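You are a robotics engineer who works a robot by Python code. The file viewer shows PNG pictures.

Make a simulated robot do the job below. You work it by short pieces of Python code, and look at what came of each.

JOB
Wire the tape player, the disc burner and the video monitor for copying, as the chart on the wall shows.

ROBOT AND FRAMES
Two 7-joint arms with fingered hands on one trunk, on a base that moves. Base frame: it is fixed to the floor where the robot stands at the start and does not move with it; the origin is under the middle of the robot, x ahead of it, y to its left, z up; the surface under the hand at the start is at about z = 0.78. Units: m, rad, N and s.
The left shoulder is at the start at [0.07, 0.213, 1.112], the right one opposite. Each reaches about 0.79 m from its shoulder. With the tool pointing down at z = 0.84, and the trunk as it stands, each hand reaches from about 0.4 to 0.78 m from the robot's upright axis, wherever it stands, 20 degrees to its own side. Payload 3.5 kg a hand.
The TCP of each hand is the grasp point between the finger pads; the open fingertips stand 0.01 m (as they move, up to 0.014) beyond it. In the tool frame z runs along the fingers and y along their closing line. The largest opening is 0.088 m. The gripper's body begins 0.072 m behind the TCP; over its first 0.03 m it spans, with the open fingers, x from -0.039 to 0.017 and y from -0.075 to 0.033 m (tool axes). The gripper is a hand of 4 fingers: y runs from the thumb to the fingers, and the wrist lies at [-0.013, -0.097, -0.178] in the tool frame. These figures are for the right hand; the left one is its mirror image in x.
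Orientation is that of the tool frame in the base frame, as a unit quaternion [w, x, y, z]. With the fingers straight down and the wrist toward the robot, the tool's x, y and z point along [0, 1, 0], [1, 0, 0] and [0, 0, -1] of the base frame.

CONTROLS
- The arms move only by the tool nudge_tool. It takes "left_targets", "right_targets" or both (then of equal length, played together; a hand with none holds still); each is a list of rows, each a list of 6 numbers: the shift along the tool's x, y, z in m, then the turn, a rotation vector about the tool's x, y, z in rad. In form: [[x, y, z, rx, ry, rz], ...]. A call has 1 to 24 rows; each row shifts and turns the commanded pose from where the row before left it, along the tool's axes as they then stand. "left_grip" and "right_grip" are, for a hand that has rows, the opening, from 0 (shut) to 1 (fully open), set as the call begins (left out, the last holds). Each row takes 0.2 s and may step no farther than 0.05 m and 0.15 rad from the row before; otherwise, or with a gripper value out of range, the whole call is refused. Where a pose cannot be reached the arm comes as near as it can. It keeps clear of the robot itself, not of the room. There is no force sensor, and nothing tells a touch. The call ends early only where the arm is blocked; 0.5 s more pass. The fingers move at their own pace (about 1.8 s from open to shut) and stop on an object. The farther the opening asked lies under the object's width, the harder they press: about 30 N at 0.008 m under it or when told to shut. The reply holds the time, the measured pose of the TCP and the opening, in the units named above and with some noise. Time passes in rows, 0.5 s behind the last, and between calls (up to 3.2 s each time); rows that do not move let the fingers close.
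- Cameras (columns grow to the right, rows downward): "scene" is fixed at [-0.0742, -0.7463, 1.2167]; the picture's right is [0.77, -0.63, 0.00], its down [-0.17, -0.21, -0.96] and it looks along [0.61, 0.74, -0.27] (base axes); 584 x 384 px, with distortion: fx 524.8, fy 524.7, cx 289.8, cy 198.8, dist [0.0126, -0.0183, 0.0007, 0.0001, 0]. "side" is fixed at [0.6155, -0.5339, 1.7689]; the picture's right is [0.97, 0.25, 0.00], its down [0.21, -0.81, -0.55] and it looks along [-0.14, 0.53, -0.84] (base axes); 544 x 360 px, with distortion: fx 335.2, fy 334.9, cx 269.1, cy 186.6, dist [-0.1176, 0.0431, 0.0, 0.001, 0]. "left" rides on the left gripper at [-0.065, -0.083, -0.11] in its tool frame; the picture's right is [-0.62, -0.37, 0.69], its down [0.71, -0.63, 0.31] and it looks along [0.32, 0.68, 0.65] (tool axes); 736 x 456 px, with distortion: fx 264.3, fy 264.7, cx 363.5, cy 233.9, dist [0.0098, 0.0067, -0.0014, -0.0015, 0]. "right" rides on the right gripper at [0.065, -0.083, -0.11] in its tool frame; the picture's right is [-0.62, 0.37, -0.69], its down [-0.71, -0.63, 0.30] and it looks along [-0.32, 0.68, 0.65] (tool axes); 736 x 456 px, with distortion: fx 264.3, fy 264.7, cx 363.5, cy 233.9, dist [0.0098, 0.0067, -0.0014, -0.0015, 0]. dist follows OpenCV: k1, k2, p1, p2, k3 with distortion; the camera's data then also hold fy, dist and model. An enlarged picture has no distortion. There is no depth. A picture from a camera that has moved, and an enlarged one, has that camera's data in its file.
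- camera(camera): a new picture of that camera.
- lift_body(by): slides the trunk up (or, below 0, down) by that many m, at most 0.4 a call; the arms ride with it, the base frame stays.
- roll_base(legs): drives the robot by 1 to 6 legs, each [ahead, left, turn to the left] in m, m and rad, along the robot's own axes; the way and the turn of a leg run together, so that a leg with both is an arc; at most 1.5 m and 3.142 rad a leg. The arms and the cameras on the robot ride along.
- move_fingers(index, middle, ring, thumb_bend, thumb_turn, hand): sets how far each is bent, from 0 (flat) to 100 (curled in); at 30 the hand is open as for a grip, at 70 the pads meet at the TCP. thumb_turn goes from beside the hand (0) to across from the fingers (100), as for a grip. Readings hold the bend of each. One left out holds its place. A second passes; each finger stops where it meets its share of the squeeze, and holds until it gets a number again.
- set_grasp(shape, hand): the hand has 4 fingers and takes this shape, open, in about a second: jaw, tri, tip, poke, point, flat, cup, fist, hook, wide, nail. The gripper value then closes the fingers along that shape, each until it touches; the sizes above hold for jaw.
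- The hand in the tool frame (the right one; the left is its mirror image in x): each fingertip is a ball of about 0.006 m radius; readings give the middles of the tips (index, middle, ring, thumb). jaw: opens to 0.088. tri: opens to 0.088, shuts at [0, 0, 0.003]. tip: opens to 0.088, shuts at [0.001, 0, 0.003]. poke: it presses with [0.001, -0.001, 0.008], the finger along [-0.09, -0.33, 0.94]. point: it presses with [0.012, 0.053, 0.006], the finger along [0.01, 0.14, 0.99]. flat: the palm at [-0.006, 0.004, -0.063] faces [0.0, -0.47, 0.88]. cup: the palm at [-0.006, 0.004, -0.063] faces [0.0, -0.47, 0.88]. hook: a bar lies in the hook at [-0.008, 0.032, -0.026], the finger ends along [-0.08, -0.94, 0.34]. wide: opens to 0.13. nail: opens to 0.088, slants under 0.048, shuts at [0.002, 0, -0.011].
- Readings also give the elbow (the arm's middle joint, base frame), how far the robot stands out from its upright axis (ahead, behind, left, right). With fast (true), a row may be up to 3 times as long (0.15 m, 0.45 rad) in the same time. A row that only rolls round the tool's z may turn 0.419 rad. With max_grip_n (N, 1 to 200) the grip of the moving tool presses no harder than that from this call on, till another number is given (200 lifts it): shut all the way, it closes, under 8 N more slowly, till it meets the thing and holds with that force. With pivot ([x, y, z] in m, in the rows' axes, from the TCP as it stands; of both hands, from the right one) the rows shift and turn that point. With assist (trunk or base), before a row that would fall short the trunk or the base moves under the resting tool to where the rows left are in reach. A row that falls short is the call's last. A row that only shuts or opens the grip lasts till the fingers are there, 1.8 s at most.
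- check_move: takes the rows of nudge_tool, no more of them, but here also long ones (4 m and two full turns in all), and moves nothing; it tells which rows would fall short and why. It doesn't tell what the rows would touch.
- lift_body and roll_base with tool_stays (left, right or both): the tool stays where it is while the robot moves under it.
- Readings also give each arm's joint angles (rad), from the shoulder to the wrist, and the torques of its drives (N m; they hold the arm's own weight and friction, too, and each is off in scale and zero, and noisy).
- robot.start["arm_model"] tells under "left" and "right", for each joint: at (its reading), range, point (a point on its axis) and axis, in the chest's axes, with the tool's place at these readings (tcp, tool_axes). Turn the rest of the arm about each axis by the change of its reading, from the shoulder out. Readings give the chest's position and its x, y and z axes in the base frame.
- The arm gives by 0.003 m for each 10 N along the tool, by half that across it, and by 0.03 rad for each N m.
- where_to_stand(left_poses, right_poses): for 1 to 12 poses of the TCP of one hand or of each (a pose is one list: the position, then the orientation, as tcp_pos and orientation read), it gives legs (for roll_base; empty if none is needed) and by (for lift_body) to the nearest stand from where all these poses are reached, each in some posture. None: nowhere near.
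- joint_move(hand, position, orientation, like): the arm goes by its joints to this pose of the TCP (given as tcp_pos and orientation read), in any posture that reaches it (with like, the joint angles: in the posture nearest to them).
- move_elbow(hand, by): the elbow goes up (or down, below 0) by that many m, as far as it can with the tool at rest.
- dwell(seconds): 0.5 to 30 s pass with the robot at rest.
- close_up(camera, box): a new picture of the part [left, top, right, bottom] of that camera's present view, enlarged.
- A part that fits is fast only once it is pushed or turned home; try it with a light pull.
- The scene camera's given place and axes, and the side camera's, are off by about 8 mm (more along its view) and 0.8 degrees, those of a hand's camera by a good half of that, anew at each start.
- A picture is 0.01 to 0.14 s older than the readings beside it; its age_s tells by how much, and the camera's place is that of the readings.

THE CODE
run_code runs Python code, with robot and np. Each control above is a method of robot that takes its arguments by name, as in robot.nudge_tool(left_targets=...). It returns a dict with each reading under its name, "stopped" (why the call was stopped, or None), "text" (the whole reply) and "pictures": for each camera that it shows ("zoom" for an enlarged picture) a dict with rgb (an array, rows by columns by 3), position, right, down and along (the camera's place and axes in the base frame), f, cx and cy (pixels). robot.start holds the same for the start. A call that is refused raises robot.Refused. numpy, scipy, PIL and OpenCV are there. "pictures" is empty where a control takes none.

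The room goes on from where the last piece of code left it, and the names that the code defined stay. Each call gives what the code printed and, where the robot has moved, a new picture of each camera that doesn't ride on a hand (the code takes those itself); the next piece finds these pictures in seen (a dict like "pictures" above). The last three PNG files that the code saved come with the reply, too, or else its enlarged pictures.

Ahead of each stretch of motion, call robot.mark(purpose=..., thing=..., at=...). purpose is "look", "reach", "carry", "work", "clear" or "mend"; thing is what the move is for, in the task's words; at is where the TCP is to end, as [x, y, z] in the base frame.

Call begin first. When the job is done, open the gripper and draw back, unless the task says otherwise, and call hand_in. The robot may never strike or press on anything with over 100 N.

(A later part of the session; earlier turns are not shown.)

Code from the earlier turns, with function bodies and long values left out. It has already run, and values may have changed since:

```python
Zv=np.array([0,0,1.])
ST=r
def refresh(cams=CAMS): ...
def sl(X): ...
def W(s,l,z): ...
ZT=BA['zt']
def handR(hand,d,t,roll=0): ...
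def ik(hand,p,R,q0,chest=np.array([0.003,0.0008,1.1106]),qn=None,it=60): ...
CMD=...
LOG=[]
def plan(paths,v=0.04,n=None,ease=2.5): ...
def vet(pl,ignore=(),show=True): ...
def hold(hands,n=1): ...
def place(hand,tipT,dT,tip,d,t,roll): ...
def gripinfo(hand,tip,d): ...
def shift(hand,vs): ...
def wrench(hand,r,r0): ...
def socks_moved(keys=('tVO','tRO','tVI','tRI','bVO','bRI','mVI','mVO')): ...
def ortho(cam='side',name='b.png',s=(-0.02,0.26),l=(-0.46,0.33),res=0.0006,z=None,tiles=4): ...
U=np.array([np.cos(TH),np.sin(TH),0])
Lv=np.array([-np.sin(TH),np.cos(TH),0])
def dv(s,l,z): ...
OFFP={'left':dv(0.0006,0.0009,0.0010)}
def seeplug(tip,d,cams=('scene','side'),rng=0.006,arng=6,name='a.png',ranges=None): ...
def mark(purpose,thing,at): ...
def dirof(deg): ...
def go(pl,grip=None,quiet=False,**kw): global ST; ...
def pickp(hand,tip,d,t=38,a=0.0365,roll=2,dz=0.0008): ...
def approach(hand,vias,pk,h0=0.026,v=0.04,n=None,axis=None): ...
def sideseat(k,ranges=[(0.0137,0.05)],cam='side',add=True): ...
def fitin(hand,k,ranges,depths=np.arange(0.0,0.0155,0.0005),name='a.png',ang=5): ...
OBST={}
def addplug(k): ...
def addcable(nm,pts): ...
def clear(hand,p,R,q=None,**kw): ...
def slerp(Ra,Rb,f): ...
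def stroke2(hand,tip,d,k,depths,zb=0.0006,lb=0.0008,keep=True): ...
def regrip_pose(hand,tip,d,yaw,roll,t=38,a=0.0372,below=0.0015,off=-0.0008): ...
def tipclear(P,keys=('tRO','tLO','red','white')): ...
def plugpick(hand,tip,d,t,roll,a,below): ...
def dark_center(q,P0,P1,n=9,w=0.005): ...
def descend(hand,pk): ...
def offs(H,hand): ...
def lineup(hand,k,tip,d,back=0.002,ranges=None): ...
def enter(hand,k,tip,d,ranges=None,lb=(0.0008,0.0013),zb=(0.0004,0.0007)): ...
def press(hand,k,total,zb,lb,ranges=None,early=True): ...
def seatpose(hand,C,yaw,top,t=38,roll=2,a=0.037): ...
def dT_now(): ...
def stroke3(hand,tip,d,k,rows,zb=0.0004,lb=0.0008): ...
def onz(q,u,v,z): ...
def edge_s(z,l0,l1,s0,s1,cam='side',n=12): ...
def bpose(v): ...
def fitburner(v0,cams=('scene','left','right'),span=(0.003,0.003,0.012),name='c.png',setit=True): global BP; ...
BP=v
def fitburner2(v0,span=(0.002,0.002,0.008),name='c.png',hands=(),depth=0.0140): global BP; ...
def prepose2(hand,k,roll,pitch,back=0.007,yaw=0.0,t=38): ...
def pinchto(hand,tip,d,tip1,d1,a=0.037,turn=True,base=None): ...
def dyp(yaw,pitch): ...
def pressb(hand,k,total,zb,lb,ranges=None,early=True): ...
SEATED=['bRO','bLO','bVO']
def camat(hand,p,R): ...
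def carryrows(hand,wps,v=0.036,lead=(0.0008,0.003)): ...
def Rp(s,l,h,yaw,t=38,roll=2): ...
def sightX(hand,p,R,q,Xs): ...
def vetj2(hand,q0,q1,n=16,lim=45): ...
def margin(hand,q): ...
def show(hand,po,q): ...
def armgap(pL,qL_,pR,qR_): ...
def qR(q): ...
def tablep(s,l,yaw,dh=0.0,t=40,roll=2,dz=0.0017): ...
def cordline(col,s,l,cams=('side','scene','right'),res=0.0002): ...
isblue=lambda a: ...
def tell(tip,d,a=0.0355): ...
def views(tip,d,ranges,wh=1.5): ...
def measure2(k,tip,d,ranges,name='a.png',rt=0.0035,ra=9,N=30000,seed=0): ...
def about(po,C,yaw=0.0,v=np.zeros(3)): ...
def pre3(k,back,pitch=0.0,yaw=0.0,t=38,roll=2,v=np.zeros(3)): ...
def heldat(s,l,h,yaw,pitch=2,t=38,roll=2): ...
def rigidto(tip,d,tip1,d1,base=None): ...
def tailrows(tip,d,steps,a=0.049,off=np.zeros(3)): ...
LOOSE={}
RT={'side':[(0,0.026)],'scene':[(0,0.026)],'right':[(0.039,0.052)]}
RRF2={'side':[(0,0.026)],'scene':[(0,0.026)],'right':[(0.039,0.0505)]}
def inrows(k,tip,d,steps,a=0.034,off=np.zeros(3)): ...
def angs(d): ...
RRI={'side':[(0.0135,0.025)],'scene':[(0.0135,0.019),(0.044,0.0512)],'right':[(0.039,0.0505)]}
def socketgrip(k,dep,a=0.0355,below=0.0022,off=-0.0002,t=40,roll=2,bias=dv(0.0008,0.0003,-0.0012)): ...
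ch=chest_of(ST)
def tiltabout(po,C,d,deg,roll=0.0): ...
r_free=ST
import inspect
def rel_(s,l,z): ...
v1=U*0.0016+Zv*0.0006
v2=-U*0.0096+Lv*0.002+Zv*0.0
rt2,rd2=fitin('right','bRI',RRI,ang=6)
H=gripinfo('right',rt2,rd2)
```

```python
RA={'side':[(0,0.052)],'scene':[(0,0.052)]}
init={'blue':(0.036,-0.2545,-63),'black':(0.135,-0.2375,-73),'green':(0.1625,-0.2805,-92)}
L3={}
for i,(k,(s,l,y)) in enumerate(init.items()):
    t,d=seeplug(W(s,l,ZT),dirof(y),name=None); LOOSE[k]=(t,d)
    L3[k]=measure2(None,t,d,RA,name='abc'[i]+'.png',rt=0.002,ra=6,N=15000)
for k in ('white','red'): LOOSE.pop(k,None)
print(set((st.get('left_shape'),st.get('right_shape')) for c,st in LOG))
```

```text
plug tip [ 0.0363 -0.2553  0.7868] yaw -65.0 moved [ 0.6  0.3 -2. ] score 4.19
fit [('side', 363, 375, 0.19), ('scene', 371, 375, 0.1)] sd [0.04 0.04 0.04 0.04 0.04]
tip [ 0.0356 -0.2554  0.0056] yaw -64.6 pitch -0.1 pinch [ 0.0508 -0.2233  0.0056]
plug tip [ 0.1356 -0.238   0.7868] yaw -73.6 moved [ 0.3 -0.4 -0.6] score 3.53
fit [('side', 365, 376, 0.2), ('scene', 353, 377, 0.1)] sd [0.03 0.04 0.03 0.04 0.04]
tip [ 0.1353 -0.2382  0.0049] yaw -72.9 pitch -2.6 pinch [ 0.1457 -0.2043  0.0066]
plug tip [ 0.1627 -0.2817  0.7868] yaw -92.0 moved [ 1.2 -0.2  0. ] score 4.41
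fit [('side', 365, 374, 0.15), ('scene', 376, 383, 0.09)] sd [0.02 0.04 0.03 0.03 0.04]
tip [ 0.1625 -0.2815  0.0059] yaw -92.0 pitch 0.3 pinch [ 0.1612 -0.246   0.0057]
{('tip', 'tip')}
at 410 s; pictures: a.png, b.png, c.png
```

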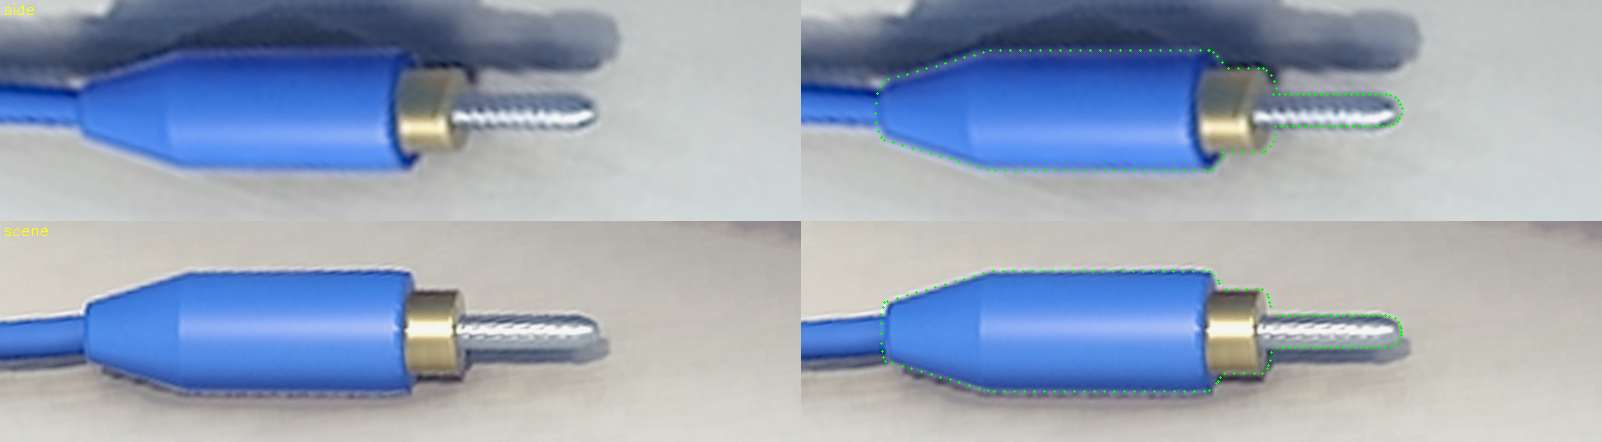

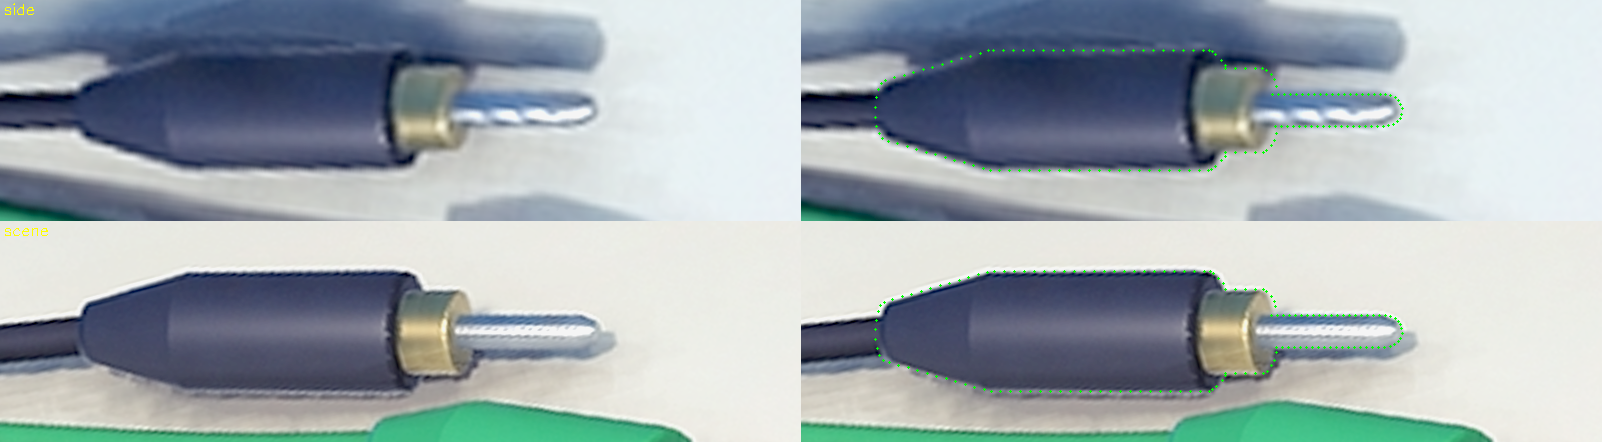

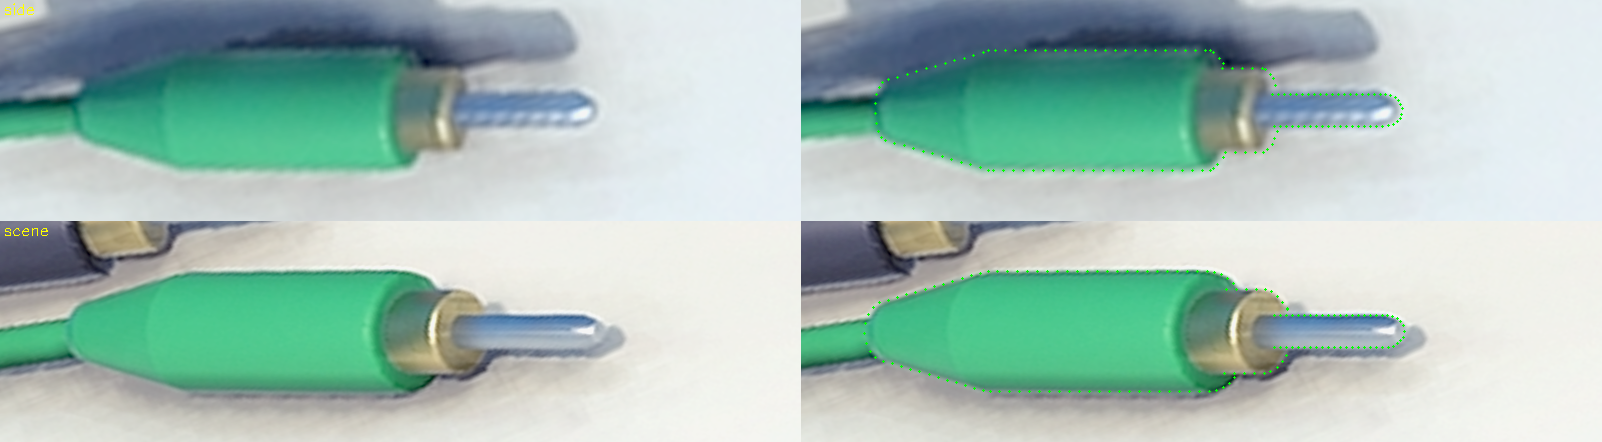

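```python
for i in range(202,220):
    c,st=LOG[i]; p=np.array(st['right_tcp_pos']); ft=np.array(st['right_fingertips'])*1000; R=c['right'][1]
    pin=c['right'][0]+R@np.array([0,0,0.0027]); yaw=np.degrees(np.arctan2(R[:,2]@Lv,R[:,2]@U)); t=np.degrees(np.arccos(-R[2,2]))
    print(i,st['clock'],'cmd pinch',((sl(pin)-[0,0,ZT])*1000).round(1),'dev',((sl(p)-sl(c['right'][0]))*1000).round(1),'yaw %.0f t %.0f roll %.1f'%(yaw,t,-np.degrees(np.arcsin(R[2,1]))),'idx',ft[0],'th',ft[3],st['right_finger_gap'],wrench('right',st,r_free))
print(OFFP, list(OBST))
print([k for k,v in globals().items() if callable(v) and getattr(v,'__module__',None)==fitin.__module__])
```

```text
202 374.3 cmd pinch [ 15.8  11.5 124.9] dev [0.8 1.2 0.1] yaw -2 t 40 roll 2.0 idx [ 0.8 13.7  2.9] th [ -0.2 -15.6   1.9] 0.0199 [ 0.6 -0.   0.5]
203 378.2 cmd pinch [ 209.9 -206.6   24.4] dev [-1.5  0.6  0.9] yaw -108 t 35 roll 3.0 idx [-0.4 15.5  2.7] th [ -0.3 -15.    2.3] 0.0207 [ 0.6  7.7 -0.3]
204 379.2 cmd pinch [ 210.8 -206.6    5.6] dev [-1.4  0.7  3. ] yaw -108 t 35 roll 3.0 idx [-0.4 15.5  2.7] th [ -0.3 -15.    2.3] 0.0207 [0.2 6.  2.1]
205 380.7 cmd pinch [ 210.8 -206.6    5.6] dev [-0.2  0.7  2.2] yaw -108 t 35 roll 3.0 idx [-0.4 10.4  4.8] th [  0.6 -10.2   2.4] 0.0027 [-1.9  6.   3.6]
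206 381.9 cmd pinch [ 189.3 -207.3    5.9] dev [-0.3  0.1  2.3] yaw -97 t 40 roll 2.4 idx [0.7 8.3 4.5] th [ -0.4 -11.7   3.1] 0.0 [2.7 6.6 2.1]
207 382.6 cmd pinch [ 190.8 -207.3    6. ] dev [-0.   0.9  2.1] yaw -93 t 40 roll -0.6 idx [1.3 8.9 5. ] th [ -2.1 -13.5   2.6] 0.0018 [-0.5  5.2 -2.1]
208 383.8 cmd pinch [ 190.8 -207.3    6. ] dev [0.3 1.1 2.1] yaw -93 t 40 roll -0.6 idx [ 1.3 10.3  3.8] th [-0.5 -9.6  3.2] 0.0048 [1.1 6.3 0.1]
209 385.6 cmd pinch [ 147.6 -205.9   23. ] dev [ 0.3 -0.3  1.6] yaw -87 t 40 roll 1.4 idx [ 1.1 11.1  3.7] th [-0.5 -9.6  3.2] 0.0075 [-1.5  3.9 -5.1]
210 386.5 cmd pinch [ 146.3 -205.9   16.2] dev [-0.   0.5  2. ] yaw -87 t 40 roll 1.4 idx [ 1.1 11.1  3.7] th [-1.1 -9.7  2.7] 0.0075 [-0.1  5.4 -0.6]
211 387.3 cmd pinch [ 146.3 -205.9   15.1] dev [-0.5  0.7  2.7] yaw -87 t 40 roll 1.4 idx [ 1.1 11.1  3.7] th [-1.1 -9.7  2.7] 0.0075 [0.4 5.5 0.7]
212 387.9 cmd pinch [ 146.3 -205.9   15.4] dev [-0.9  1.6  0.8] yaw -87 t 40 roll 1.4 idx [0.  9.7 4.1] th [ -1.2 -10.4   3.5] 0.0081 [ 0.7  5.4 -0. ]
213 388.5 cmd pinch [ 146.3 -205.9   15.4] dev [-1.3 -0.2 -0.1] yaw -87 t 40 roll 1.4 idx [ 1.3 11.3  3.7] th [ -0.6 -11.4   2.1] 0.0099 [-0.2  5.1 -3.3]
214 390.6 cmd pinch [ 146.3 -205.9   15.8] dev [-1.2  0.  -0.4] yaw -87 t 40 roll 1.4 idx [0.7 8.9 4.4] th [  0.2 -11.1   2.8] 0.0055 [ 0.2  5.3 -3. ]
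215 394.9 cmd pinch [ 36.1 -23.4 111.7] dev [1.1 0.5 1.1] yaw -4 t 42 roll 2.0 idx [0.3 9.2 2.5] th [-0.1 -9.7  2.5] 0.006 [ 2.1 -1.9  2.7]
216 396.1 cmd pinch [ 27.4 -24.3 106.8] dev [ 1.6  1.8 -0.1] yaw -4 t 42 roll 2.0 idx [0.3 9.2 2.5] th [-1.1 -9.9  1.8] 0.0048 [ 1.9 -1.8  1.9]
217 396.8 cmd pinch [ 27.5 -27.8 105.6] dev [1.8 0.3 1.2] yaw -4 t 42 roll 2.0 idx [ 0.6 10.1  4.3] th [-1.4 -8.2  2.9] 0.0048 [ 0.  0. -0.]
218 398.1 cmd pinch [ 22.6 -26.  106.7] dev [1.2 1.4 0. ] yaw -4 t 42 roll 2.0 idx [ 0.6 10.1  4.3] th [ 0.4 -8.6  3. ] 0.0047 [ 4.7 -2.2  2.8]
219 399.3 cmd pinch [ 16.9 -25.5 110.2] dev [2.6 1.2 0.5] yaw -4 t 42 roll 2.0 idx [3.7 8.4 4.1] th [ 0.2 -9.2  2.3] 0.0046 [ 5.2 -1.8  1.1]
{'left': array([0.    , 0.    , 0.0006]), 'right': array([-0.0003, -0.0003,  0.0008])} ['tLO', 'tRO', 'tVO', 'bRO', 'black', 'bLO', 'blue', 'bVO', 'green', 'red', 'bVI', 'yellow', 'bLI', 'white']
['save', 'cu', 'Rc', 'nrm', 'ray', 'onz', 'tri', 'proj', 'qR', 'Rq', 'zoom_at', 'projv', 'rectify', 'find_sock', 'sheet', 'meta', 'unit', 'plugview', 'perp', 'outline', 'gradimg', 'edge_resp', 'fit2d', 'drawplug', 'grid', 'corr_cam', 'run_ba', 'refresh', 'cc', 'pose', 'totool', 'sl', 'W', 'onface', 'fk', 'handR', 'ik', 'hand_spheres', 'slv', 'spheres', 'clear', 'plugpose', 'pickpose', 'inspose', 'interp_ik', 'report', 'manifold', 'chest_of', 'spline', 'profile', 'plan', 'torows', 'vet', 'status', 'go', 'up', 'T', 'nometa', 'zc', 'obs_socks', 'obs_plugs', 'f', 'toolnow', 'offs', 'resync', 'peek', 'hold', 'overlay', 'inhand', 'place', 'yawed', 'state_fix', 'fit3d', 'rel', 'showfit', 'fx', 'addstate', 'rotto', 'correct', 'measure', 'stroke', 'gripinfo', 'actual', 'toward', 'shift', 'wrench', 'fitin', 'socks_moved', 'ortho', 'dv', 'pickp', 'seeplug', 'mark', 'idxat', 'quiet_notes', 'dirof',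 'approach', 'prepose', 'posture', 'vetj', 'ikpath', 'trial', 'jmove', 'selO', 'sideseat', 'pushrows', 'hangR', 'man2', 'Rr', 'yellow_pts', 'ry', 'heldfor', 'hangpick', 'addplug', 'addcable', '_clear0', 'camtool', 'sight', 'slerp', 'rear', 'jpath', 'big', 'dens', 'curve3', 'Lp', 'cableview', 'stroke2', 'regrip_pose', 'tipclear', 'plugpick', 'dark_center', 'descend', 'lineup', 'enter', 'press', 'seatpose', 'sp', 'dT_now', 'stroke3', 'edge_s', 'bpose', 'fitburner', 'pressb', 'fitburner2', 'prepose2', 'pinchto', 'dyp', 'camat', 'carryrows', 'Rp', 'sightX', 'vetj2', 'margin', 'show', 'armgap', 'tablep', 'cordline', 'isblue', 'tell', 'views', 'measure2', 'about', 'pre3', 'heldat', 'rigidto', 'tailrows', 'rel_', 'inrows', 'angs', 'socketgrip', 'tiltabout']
at 410 s; pictures: none, as the robot has not moved
```

```python
addplug('bRI')
for k in ('black','blue','green','red','yellow','white'): OBST.pop(k,None)
addcable('red',[(0.031,-0.023,0.114),(0.06,-0.023,0.108),(0.10,-0.02,0.08),(0.135,-0.012,0.035),(0.145,0.01,0.005)])
bt,bd=LOOSE['blue']; kt,kd=LOOSE['black']; gt,gd=LOOSE['green']
pk=pickp('right',bt,bd,t=40,a=0.034,roll=1.5,dz=0.0013)
p0,R0=CMD['right']
lead=[(p0+U*0.002+Lv*0.0005,R0),(p0+U*0.002+Lv*0.0005+Zv*0.004,R0),(p0+Zv*0.014-U*0.001,R0)]
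keep=CMD['right']; CMD['right']=list(lead[-1])
vias=[Rp(0.045,-0.035,0.148,-6,t=40),Rp(0.082,-0.10,0.135,-28,t=40),Rp(0.078,-0.185,0.085,-54,t=40)]
pl=plan({'right':vias+[(pk[0]+Zv*0.035-U*0.004,pk[1]),(pk[0]+Zv*0.018,pk[1])]},v=0.034); CMD['right']=keep
pl['right']=lead+pl['right']; vet(pl)
q=np.array(ST['right_joint angles'])
for po in pl['right']:
    q,e=ik('right',*po,q,ch); print(((sl(po[0])-[0,0,ZT])*1000).round(0),end=' '); show('right',po,q)
show('right',pk,ik('right',*pk,q,ch)[0])
```

```text
right 18 rows; ikerr 0.0001 q [ 2.   -0.01  0.44  1.76  0.66  0.6  -0.66] {'tape': (20, 0, 0), 'burner': (10, 9, 0), 'monitor': (21, 9, 17), 'table': (19, 0, 17), 'bVI': (30, 3, 0), 'bLI': (2, 2, 0), 'bRI': (4, 1, 0), 'red': (15, 6, 0)} | ['every row is in reach']
[ 14. -22. 115.]   q [ 2.09  0.07  0.53  1.58 -0.16  0.04 -1.82] marg 0.47 elbow [ 0.29  -0.253  1.239] {'tape': (20, 0), 'burner': (10, 9), 'bLI': (2, 2), 'bRI': (4, 1), 'red': (15, 6)}
[ 14. -22. 119.]   q [ 2.1   0.07  0.54  1.58 -0.15  0.03 -1.82] marg 0.47 elbow [ 0.292 -0.253  1.242] {'tape': (24, 0), 'burner': (10, 9), 'bLI': (4, 2), 'bRI': (4, 1), 'red': (17, 1)}
[ 17. -23. 129.]   q [ 2.13  0.08  0.54  1.61 -0.14  0.03 -1.81] marg 0.48 elbow [ 0.296 -0.255  1.25 ] {'burner': (13, 0), 'bLI': (11, 0), 'bRI': (7, 0), 'red': (18, 0)}
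[ 23. -24. 134.]   q [ 2.16  0.08  0.55  1.65 -0.13  0.05 -1.79] marg 0.49 elbow [ 0.3   -0.256  1.256] {'burner': (19, 0), 'bLI': (15, 0), 'bRI': (9, 0), 'red': (16, 0)}
[ 42. -30. 149.]   q [ 2.24  0.1   0.56  1.77 -0.07  0.13 -1.72] marg 0.51 elbow [ 0.313 -0.26   1.277] {'bRI': (23, 0), 'red': (24, 0)}
[ 58. -43. 150.]   q [ 2.29  0.12  0.57  1.87 -0.01  0.24 -1.64] marg 0.52 elbow [ 0.322 -0.263  1.289] {}
[ 70. -58. 148.]   q [ 2.32  0.12  0.57  1.96  0.06  0.33 -1.54] marg 0.52 elbow [ 0.328 -0.264  1.296] {}
[ 79. -75. 144.]   q [ 2.34  0.12  0.57  2.02  0.13  0.41 -1.44] marg 0.49 elbow [ 0.332 -0.264  1.301] {}
[ 83. -92. 140.]   q [ 2.35  0.12  0.57  2.06  0.21  0.47 -1.34] marg 0.46 elbow [ 0.334 -0.262  1.303] {}
[  84. -109.  134.]   q [ 2.35  0.1   0.56  2.07  0.28  0.51 -1.23] marg 0.45 elbow [ 0.332 -0.258  1.303] {}
[  83. -126.  126.]   q [ 2.34  0.09  0.55  2.07  0.36  0.55 -1.12] marg 0.44 elbow [ 0.329 -0.254  1.3  ] {}
[  82. -143.  116.]   q [ 2.31  0.07  0.54  2.06  0.44  0.57 -1.  ] marg 0.45 elbow [ 0.324 -0.249  1.294] {}
[  81. -161.  104.]   q [ 2.27  0.05  0.53  2.04  0.51  0.59 -0.89] marg 0.45 elbow [ 0.317 -0.244  1.285] {}
[  79. -180.   90.]   q [ 2.23  0.03  0.51  2.01  0.59  0.61 -0.79] marg 0.43 elbow [ 0.308 -0.241  1.274] {}
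[  73. -199.   75.]   q [ 2.17  0.02  0.49  1.95  0.64  0.6  -0.71] marg 0.42 elbow [ 0.3   -0.239  1.259] {}
[  61. -218.   56.]   q [ 2.1   0.02  0.47  1.86  0.68  0.59 -0.65] marg 0.42 elbow [ 0.289 -0.239  1.239] {}
[  53. -223.   34.]   q [ 2.02  0.    0.45  1.78  0.67  0.6  -0.66] marg 0.4 elbow [ 0.28  -0.237  1.218] {'monitor': (22, 9)}
[  51. -223.   27.]   q [ 2.   -0.    0.44  1.76  0.66  0.61 -0.66] marg 0.4 elbow [ 0.278 -0.236  1.211] {'monitor': (21, 9), 'table': (19, 0)}
  q [ 1.95 -0.01  0.43  1.73  0.65  0.63 -0.66] marg 0.39 elbow [ 0.273 -0.234  1.196] {'monitor': (21, 9), 'table': (1, 0)}
at 410 s; pictures: scene, side
```

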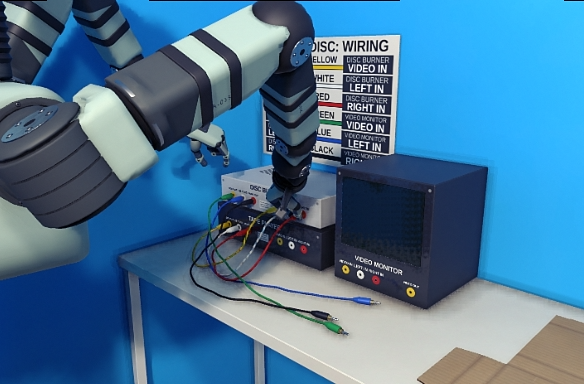

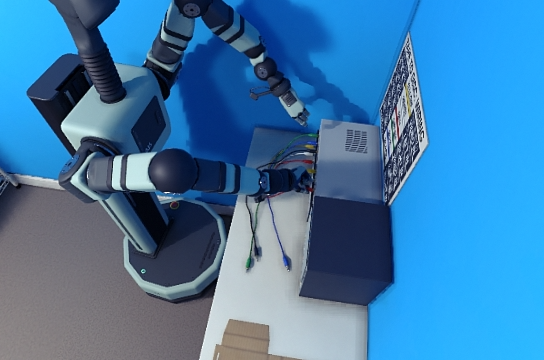

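```python
mark('clear','red plug',lead[-1][0])
go({'right':pl['right'][:3]},grip={'right':0.21},quiet=True)
mark('reach','free plug of the blue cable',pk[0])
go({'right':pl['right'][3:]})
refresh(); r_free=ST
for k in ('bVI','bLI','bRI'): sideseat(k)
bt,bd=seeplug(bt,bd,cams=('scene','right'),rng=0.003,arng=4,ranges={'scene':[(0,0.052)],'right':[(0,0.052)]}); gripinfo('right',bt,bd)
```

```text
right slz [ 0.052  -0.2213  0.8064] dev mm [ 1.   1.3 -0.9] rot [-0.006 -0.001  0.003] gap 0.0184 idx [-0.0002  0.0145  0.0042] th [-0.0002 -0.0158  0.0018] 
   q [2.002, -0.003, 0.452, 1.772, 0.677, 0.616, -0.654] elbow [ 0.28  -0.235  1.21 ] tq [13.71, 0.17, 2.14, -2.36, 0.23, 0.44, -0.06]
clock 414.3 chest [0.0024, -0.0011, 1.1112] stopped None
bVI side axial 0.15 lateral -0.25 mm, angle -0.8, score 5.56
bLI side axial 0.15 lateral -0.25 mm, angle 0.6, score 4.82
bRI side axial 0.25 lateral -0.40 mm, angle -0.4, score 5.42
plug tip [ 0.0363 -0.2554  0.7868] yaw -64.4 moved [ 0.1 -0.3  0.6] score 3.79
in hand [-16.3223   0.524   37.8991] [-0.7638  0.0099  0.6454]
   index a 33.9 up 15.3 lat 14.3 r 21.0
   thumb a 35.8 up 17.2 lat -16.0 r 23.4
at 414 s; pictures: scene, side, a.png
```

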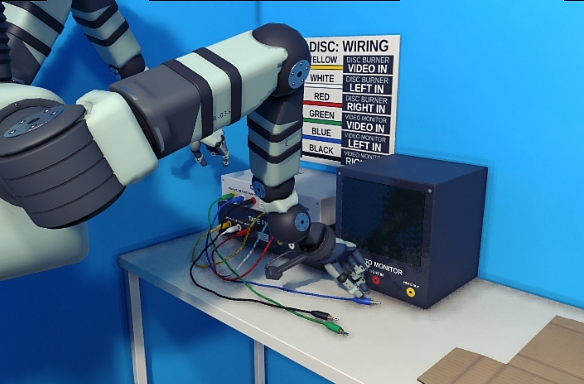

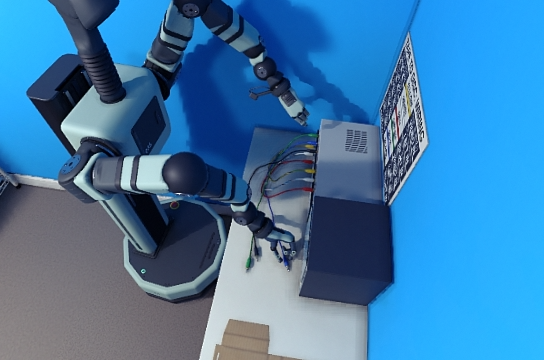

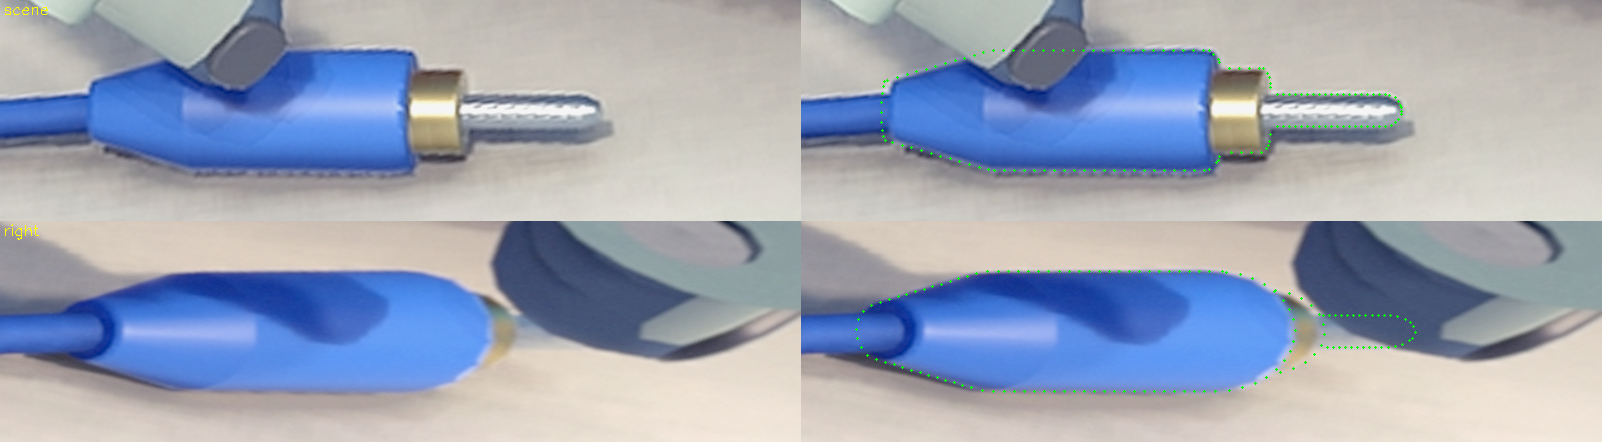

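```python
p0,R0=CMD['right']; lat=np.cross(Zv,bd)
R1=handR('right',bd,40,0.7); G=p0+R0@np.array([0,0,0.0027])+lat*0.0006+bd*0.0006-Zv*0.0178
pk=(G-R1@np.array([0,0,0.0027]),R1)
go(descend('right',pk),grip={'right':0.17},quiet=True); print(wrench('right',ST,r_free))
go(hold(['right'],3),grip={'right':0},max_grip_n=5.8); print(wrench('right',ST,r_free))
refresh()
bt,bd=measure2(None,bt,bd,RT,rt=0.002,ra=6,N=15000); H=gripinfo('right',bt,bd); print(offs(H,'right'))
```

```text
[2.5 0.5 2.1]
right slz [ 0.0512 -0.2219  0.7908] dev mm [0.9 1.  1.3] rot [-0.006  0.004  0.003] gap 0.0075 idx [0.0011 0.009  0.0026] th [-0.0001 -0.0106  0.0019] 
   q [1.957, -0.005, 0.428, 1.744, 0.637, 0.648, -0.674] elbow [ 0.274 -0.235  1.2  ] tq [13.71, 0.45, 1.93, -2.19, 0.2, 0.39, 0.02]
clock 416.8 chest [0.0024, -0.0011, 1.1111] stopped None
[0.2 0.1 0.7]
fit [('side', 220, 221, 0.15), ('scene', 218, 219, 0.1), ('right', 86, 96, 0.05)] sd [0.03 0.04 0.03 0.05 0.03]
tip [ 0.0356 -0.2543  0.0053] yaw -62.5 pitch -1.2 pinch [ 0.052  -0.2228  0.0061]
in hand [-24.6337   0.095   24.1984] [-0.7529  0.0319  0.6574]
   index a 33.3 up -0.7 lat 10.0 r 10.0
   thumb a 33.5 up 0.7 lat -9.6 r 9.7
2.0233807914613564
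at 417 s; pictures: scene, side, a.png
```

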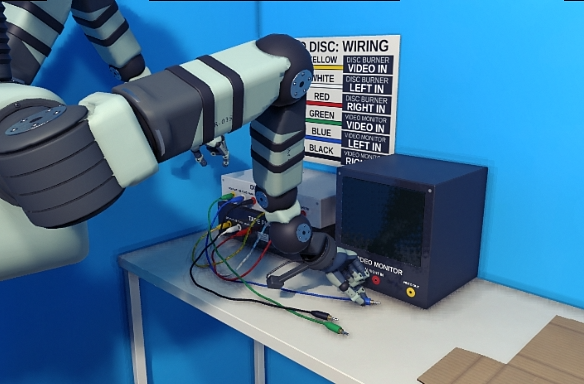

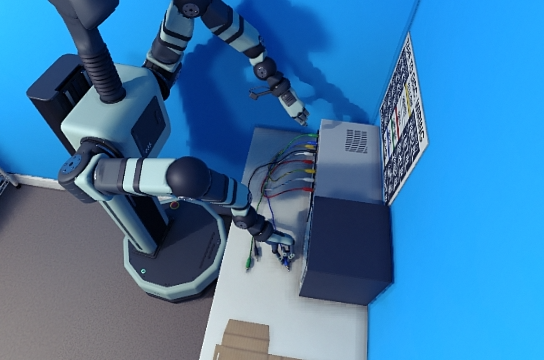

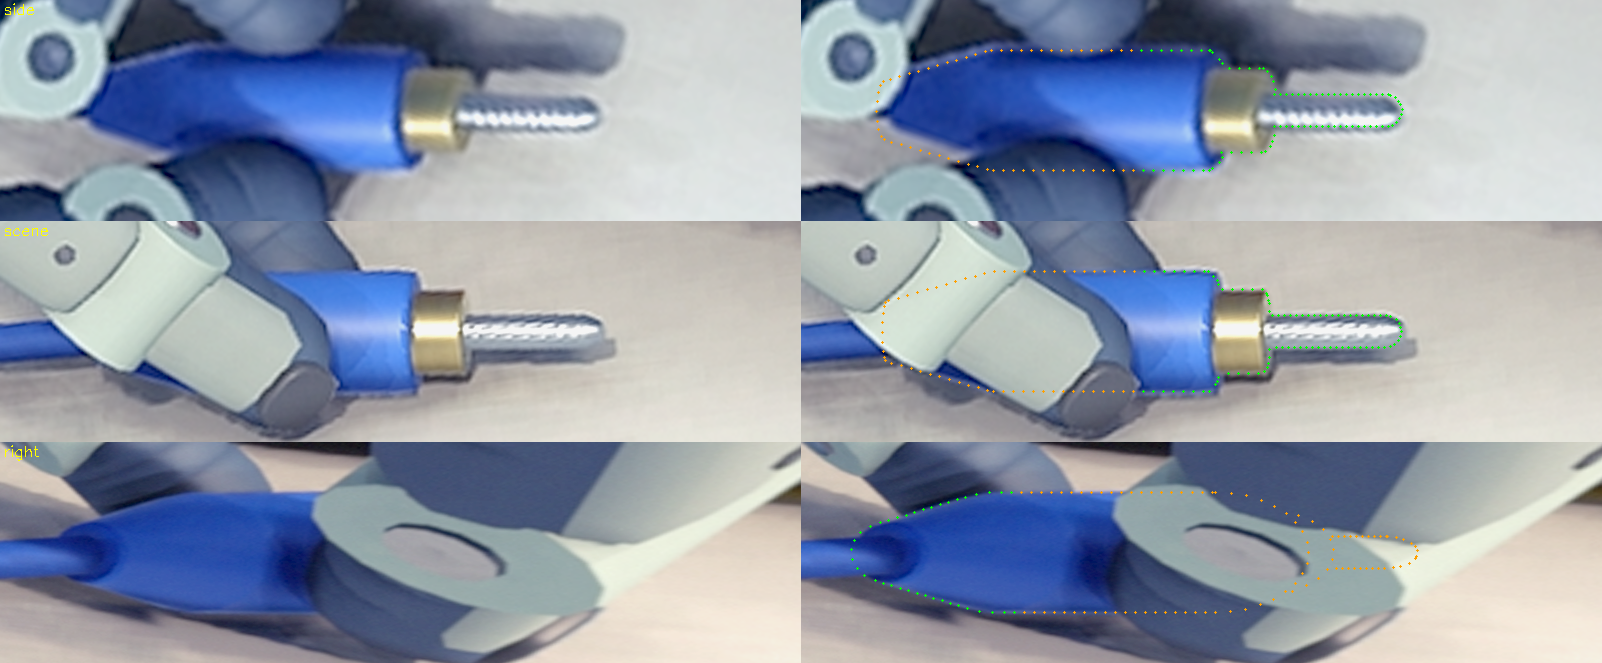

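```python
def pinch_cmd(): p,R=CMD['right']; return p+R@np.array([0,0,0.0027])
def hop(G1,R1,hs,fs):
    p0,R0=CMD['right']; G0=pinch_cmd(); out=[]
    for h,f in zip(hs,fs):
        R=slerp(R0,R1,f); G=G0+(G1-G0)*f; G[2]=ZT+h/1000; out.append((G-R@np.array([0,0,0.0027]),R))
    return {'right':out}
kt,kd=L3['black']; Gt=bt-bd*0.0334; bias=Gt-pinch_cmd(); print('bias',bias*1000)
G1=kt-kd*0.0335-bias*[1,1,0]; R1=handR('right',dirof(-74),40,1.0)
pl=hop(G1,R1,[11,21,27,27,24,21.8],[0.0,0.10,0.38,0.72,0.94,1.0]); vet(pl)
mark('carry','free plug of the blue cable (onto the black plug, to deepen the pinch)',pl['right'][-1][0])
go(pl); refresh()
R=CMD['right'][1]; dg=R@H[1]; tg=G1+bias*[1,1,0]+dg*0.0334; tg[2]=ZT+0.0205
bt,bd=measure2(None,tg,dg,RRF2,rt=0.004,ra=9); H=gripinfo('right',bt,bd); print(offs(H,'right'))
kt2,kd2=measure2(None,kt,kd,{'side':[(0,0.02)],'scene':[(0,0.022)],'right':[(0.035,0.052)]},name='b.png',rt=0.0012,ra=3,N=8000)
```

```text
bias [-1.47   -0.3564 -0.6649]
right 6 rows; ikerr 0.0000 q [ 1.97 -0.13  0.6   2.01  1.17  0.64 -0.04] {'monitor': (21, 9, 0), 'table': (6, 0, 0)} | ['every row is in reach']
right slz [ 0.1453 -0.2042  0.8061] dev mm [1.3 0.2 1.5] rot [-0.    -0.002  0.008] gap 0.0074 idx [0.0011 0.009  0.0026] th [-0.0003 -0.0098  0.0015] 
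   q [1.969, -0.134, 0.593, 2.035, 1.182, 0.658, -0.019] elbow [ 0.277 -0.192  1.203] tq [11.82, 0.59, 1.94, -1.09, 0.87, 0.26, -0.03]
clock 418.3 chest [0.0032, -0.0001, 1.1124] stopped None
fit [('side', 211, 222, 0.15), ('scene', 224, 224, 0.08), ('right', 70, 70, 0.07)] sd [0.03 0.04 0.03 0.06 0.04]
tip [ 0.1355 -0.2387  0.0216] yaw -73.5 pitch 1.0 pinch [ 0.1456 -0.2046  0.021 ]
in hand [-25.9003  -1.2229  23.7488] [-0.7769  0.0021  0.6297]
   index a 34.3 up -0.6 lat 10.3 r 10.3
   thumb a 33.9 up 1.2 lat -8.5 r 8.6
2.1403931363890987
fit [('side', 183, 191, 0.16), ('scene', 194, 203, 0.1), ('right', 101, 114, 0.07)] sd [0.03 0.04 0.03 0.04 0.04]
tip [ 0.1351 -0.2378  0.0047] yaw -72.1 pitch -3.7 pinch [ 0.146  -0.2041  0.007 ]
at 418 s; pictures: scene, side, a.png, b.png
```

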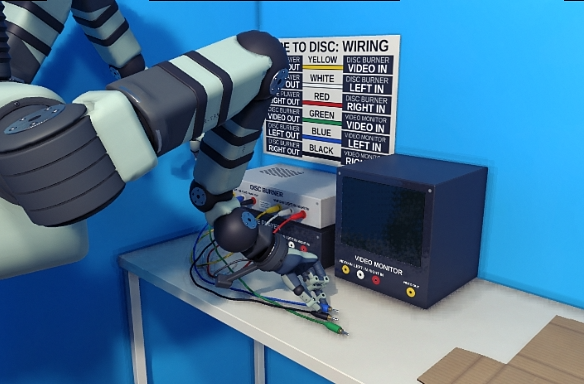

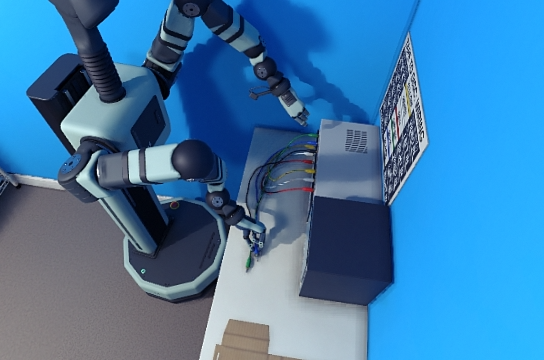

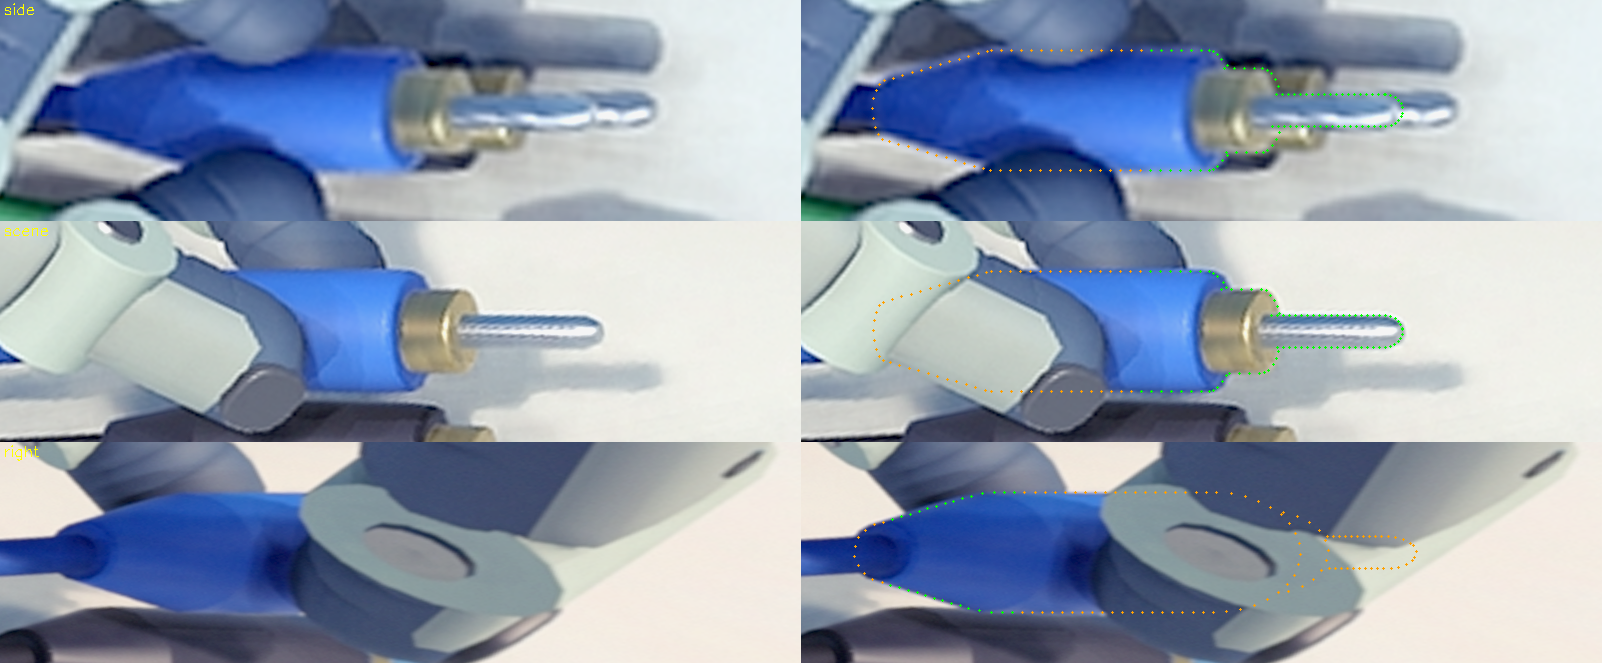

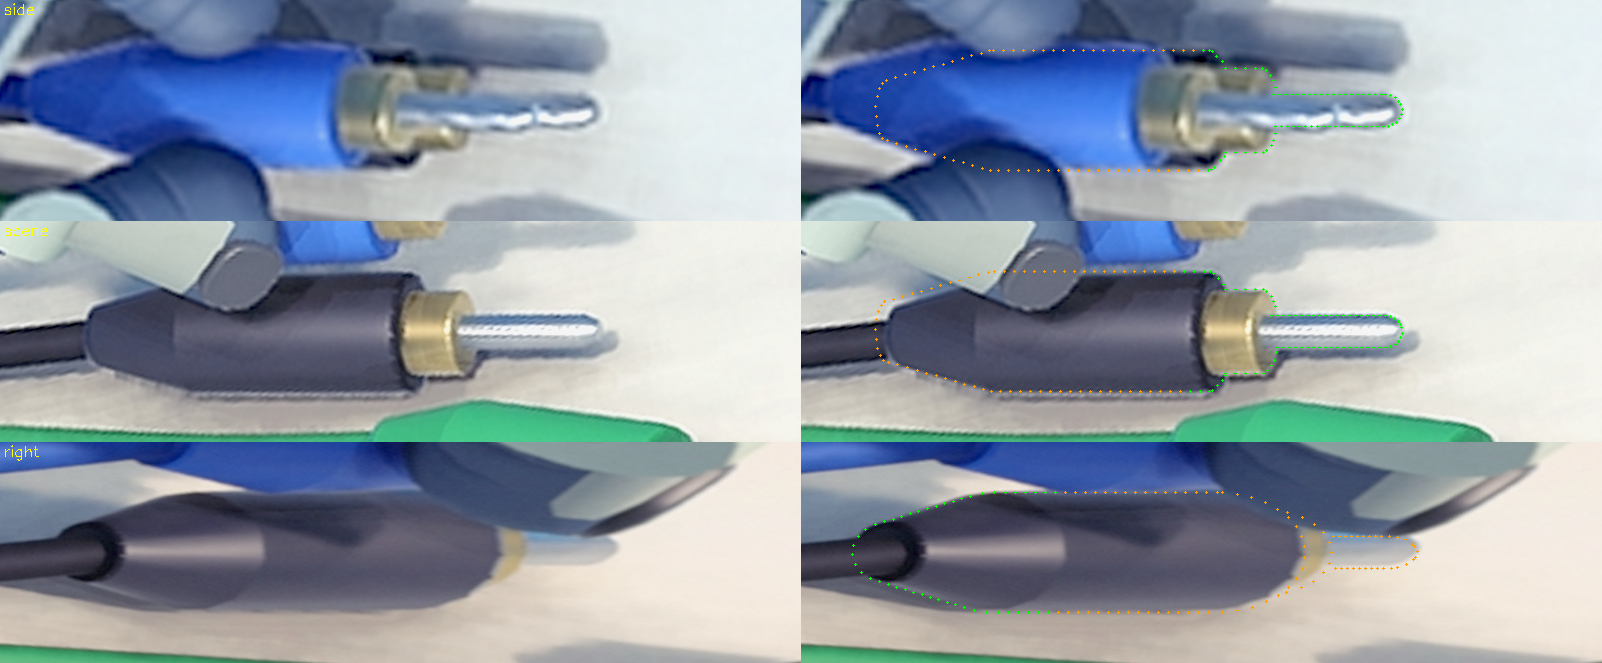

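```python
mark('work','free plug of the blue cable (deepen the pinch)',CMD['right'][0]-Zv*0.0053)
v=dv(0.0003,0.0001,-0.0053)
go(shift('right',[v*0.6,v]),quiet=True); print(wrench('right',ST,r_free))
go(hold(['right'],1),grip={'right':0.125}); print(wrench('right',ST,r_free)); refresh()
tg=bt.copy(); tg[2]=ZT+0.0185
bt,bd=measure2(None,tg,bd,RRF2,rt=0.002,ra=6,N=15000); H=gripinfo('right',bt,bd); print(offs(H,'right'))
```

```text
[-2.6  0.8 -0.2]
right slz [ 0.1453 -0.203   0.8004] dev mm [0.9 1.3 1.1] rot [-0.002 -0.004  0.008] gap 0.0089 idx [0.0003 0.0117 0.0037] th [ 0.0004 -0.0122  0.0026] 
   q [1.953, -0.143, 0.588, 2.025, 1.182, 0.661, -0.012] elbow [ 0.279 -0.191  1.2  ] tq [11.15, 1.08, 1.6, -0.95, 0.54, 0.33, 0.01]
clock 419.7 chest [0.0032, -0.0002, 1.1124] stopped None
[-1.4  1.1 -0.3]
fit [('side', 213, 222, 0.12), ('scene', 220, 223, 0.1), ('right', 70, 70, 0.06)] sd [0.03 0.04 0.03 0.05 0.03]
tip [ 0.1357 -0.2378  0.0171] yaw -72.4 pitch -1.7 pinch [ 0.1464 -0.2039  0.0182]
in hand [-25.5631  -0.6237  23.8775] [-0.7447  0.0201  0.6671]
   index a 32.5 up -2.2 lat 13.0 r 13.2
   thumb a 33.8 up -1.5 lat -10.9 r 11.0
0.7270911048820466
at 420 s; pictures: scene, side, a.png
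```

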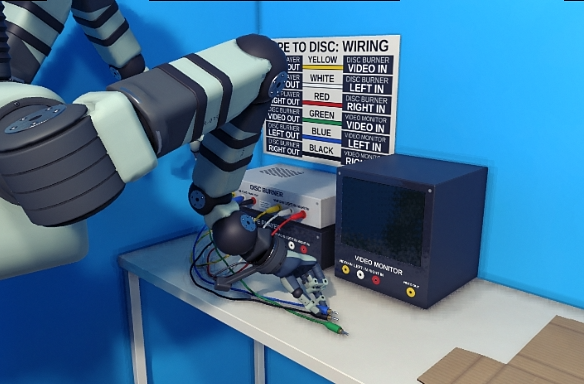

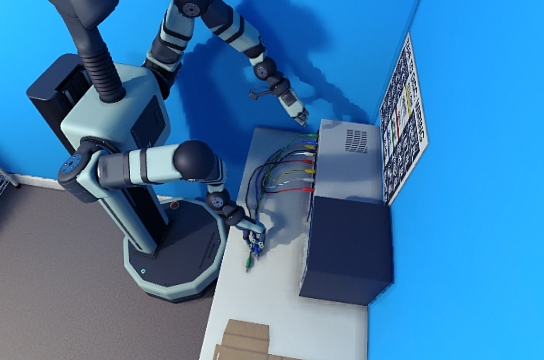

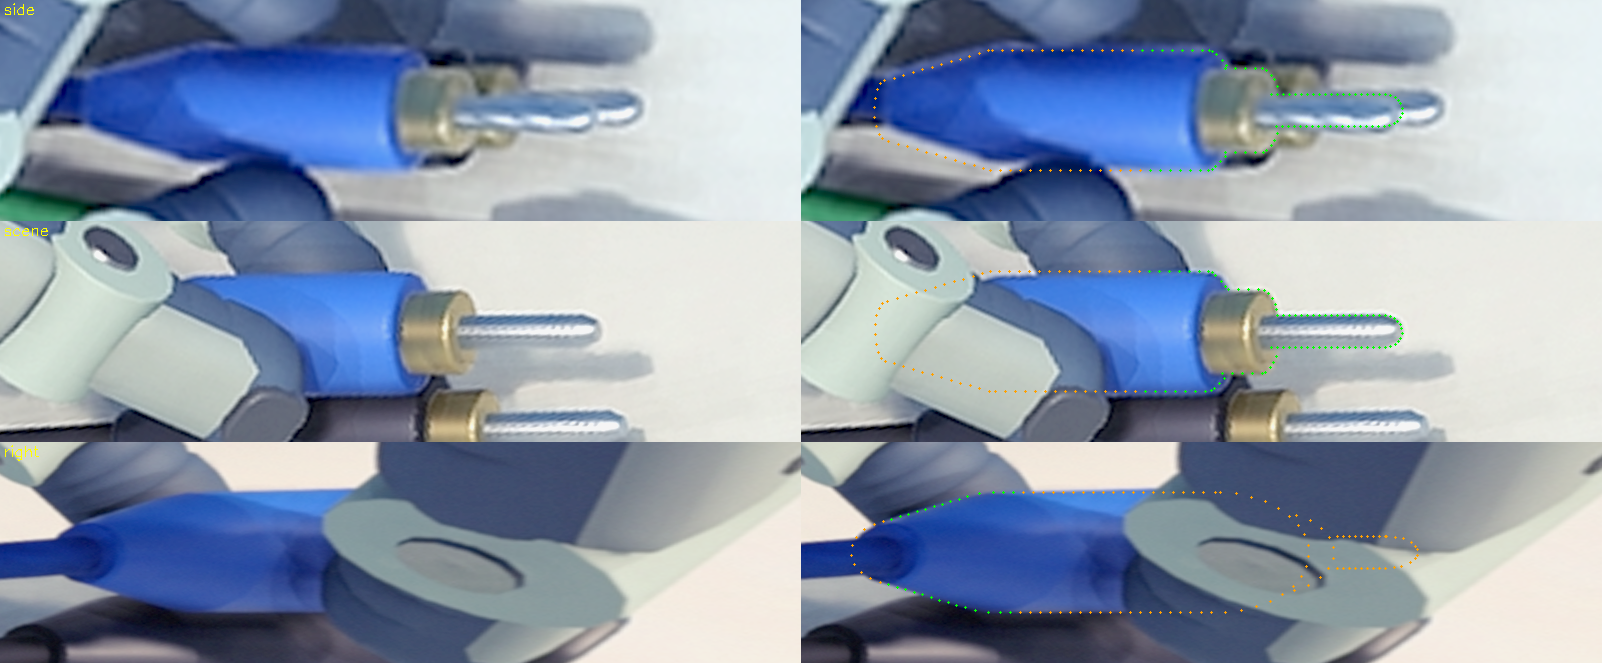

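```python
go(shift('right',[-Zv*0.0014-bd*0.0006]),quiet=True)
go(hold(['right'],2),grip={'right':0},max_grip_n=7); print(wrench('right',ST,r_free)); refresh()
bt,bd=measure2(None,bt,bd,RRF2,rt=0.002,ra=6,N=15000); H=gripinfo('right',bt,bd); print(offs(H,'right'))
```

```text
right slz [ 0.1449 -0.204   0.7993] dev mm [ 0.4 -0.3  1.3] rot [-0.002 -0.004  0.008] gap 0.0064 idx [0.0014 0.0086 0.0024] th [ 0.0001 -0.0114  0.0027] 
   q [1.948, -0.147, 0.585, 2.021, 1.183, 0.663, -0.01] elbow [ 0.278 -0.189  1.2  ] tq [11.96, 0.82, 1.97, -0.85, 0.8, 0.33, 0.06]
clock 421.1 chest [0.0033, -0.0002, 1.1124] stopped None
[-3.2  0.4 -3.5]
fit [('side', 216, 223, 0.16), ('scene', 218, 223, 0.08), ('right', 74, 74, 0.07)] sd [0.03 0.04 0.03 0.05 0.03]
tip [ 0.136  -0.2375  0.0174] yaw -72.1 pitch -2.5 pinch [ 0.1469 -0.2038  0.019 ]
in hand [-27.187   -0.6011  21.8675] [-0.7382  0.0254  0.6741]
   index a 34.0 up -4.9 lat 10.1 r 11.2
   thumb a 33.3 up -4.2 lat -10.0 r 10.8
-2.1820888678154433
at 421 s; pictures: scene, side, a.png
```

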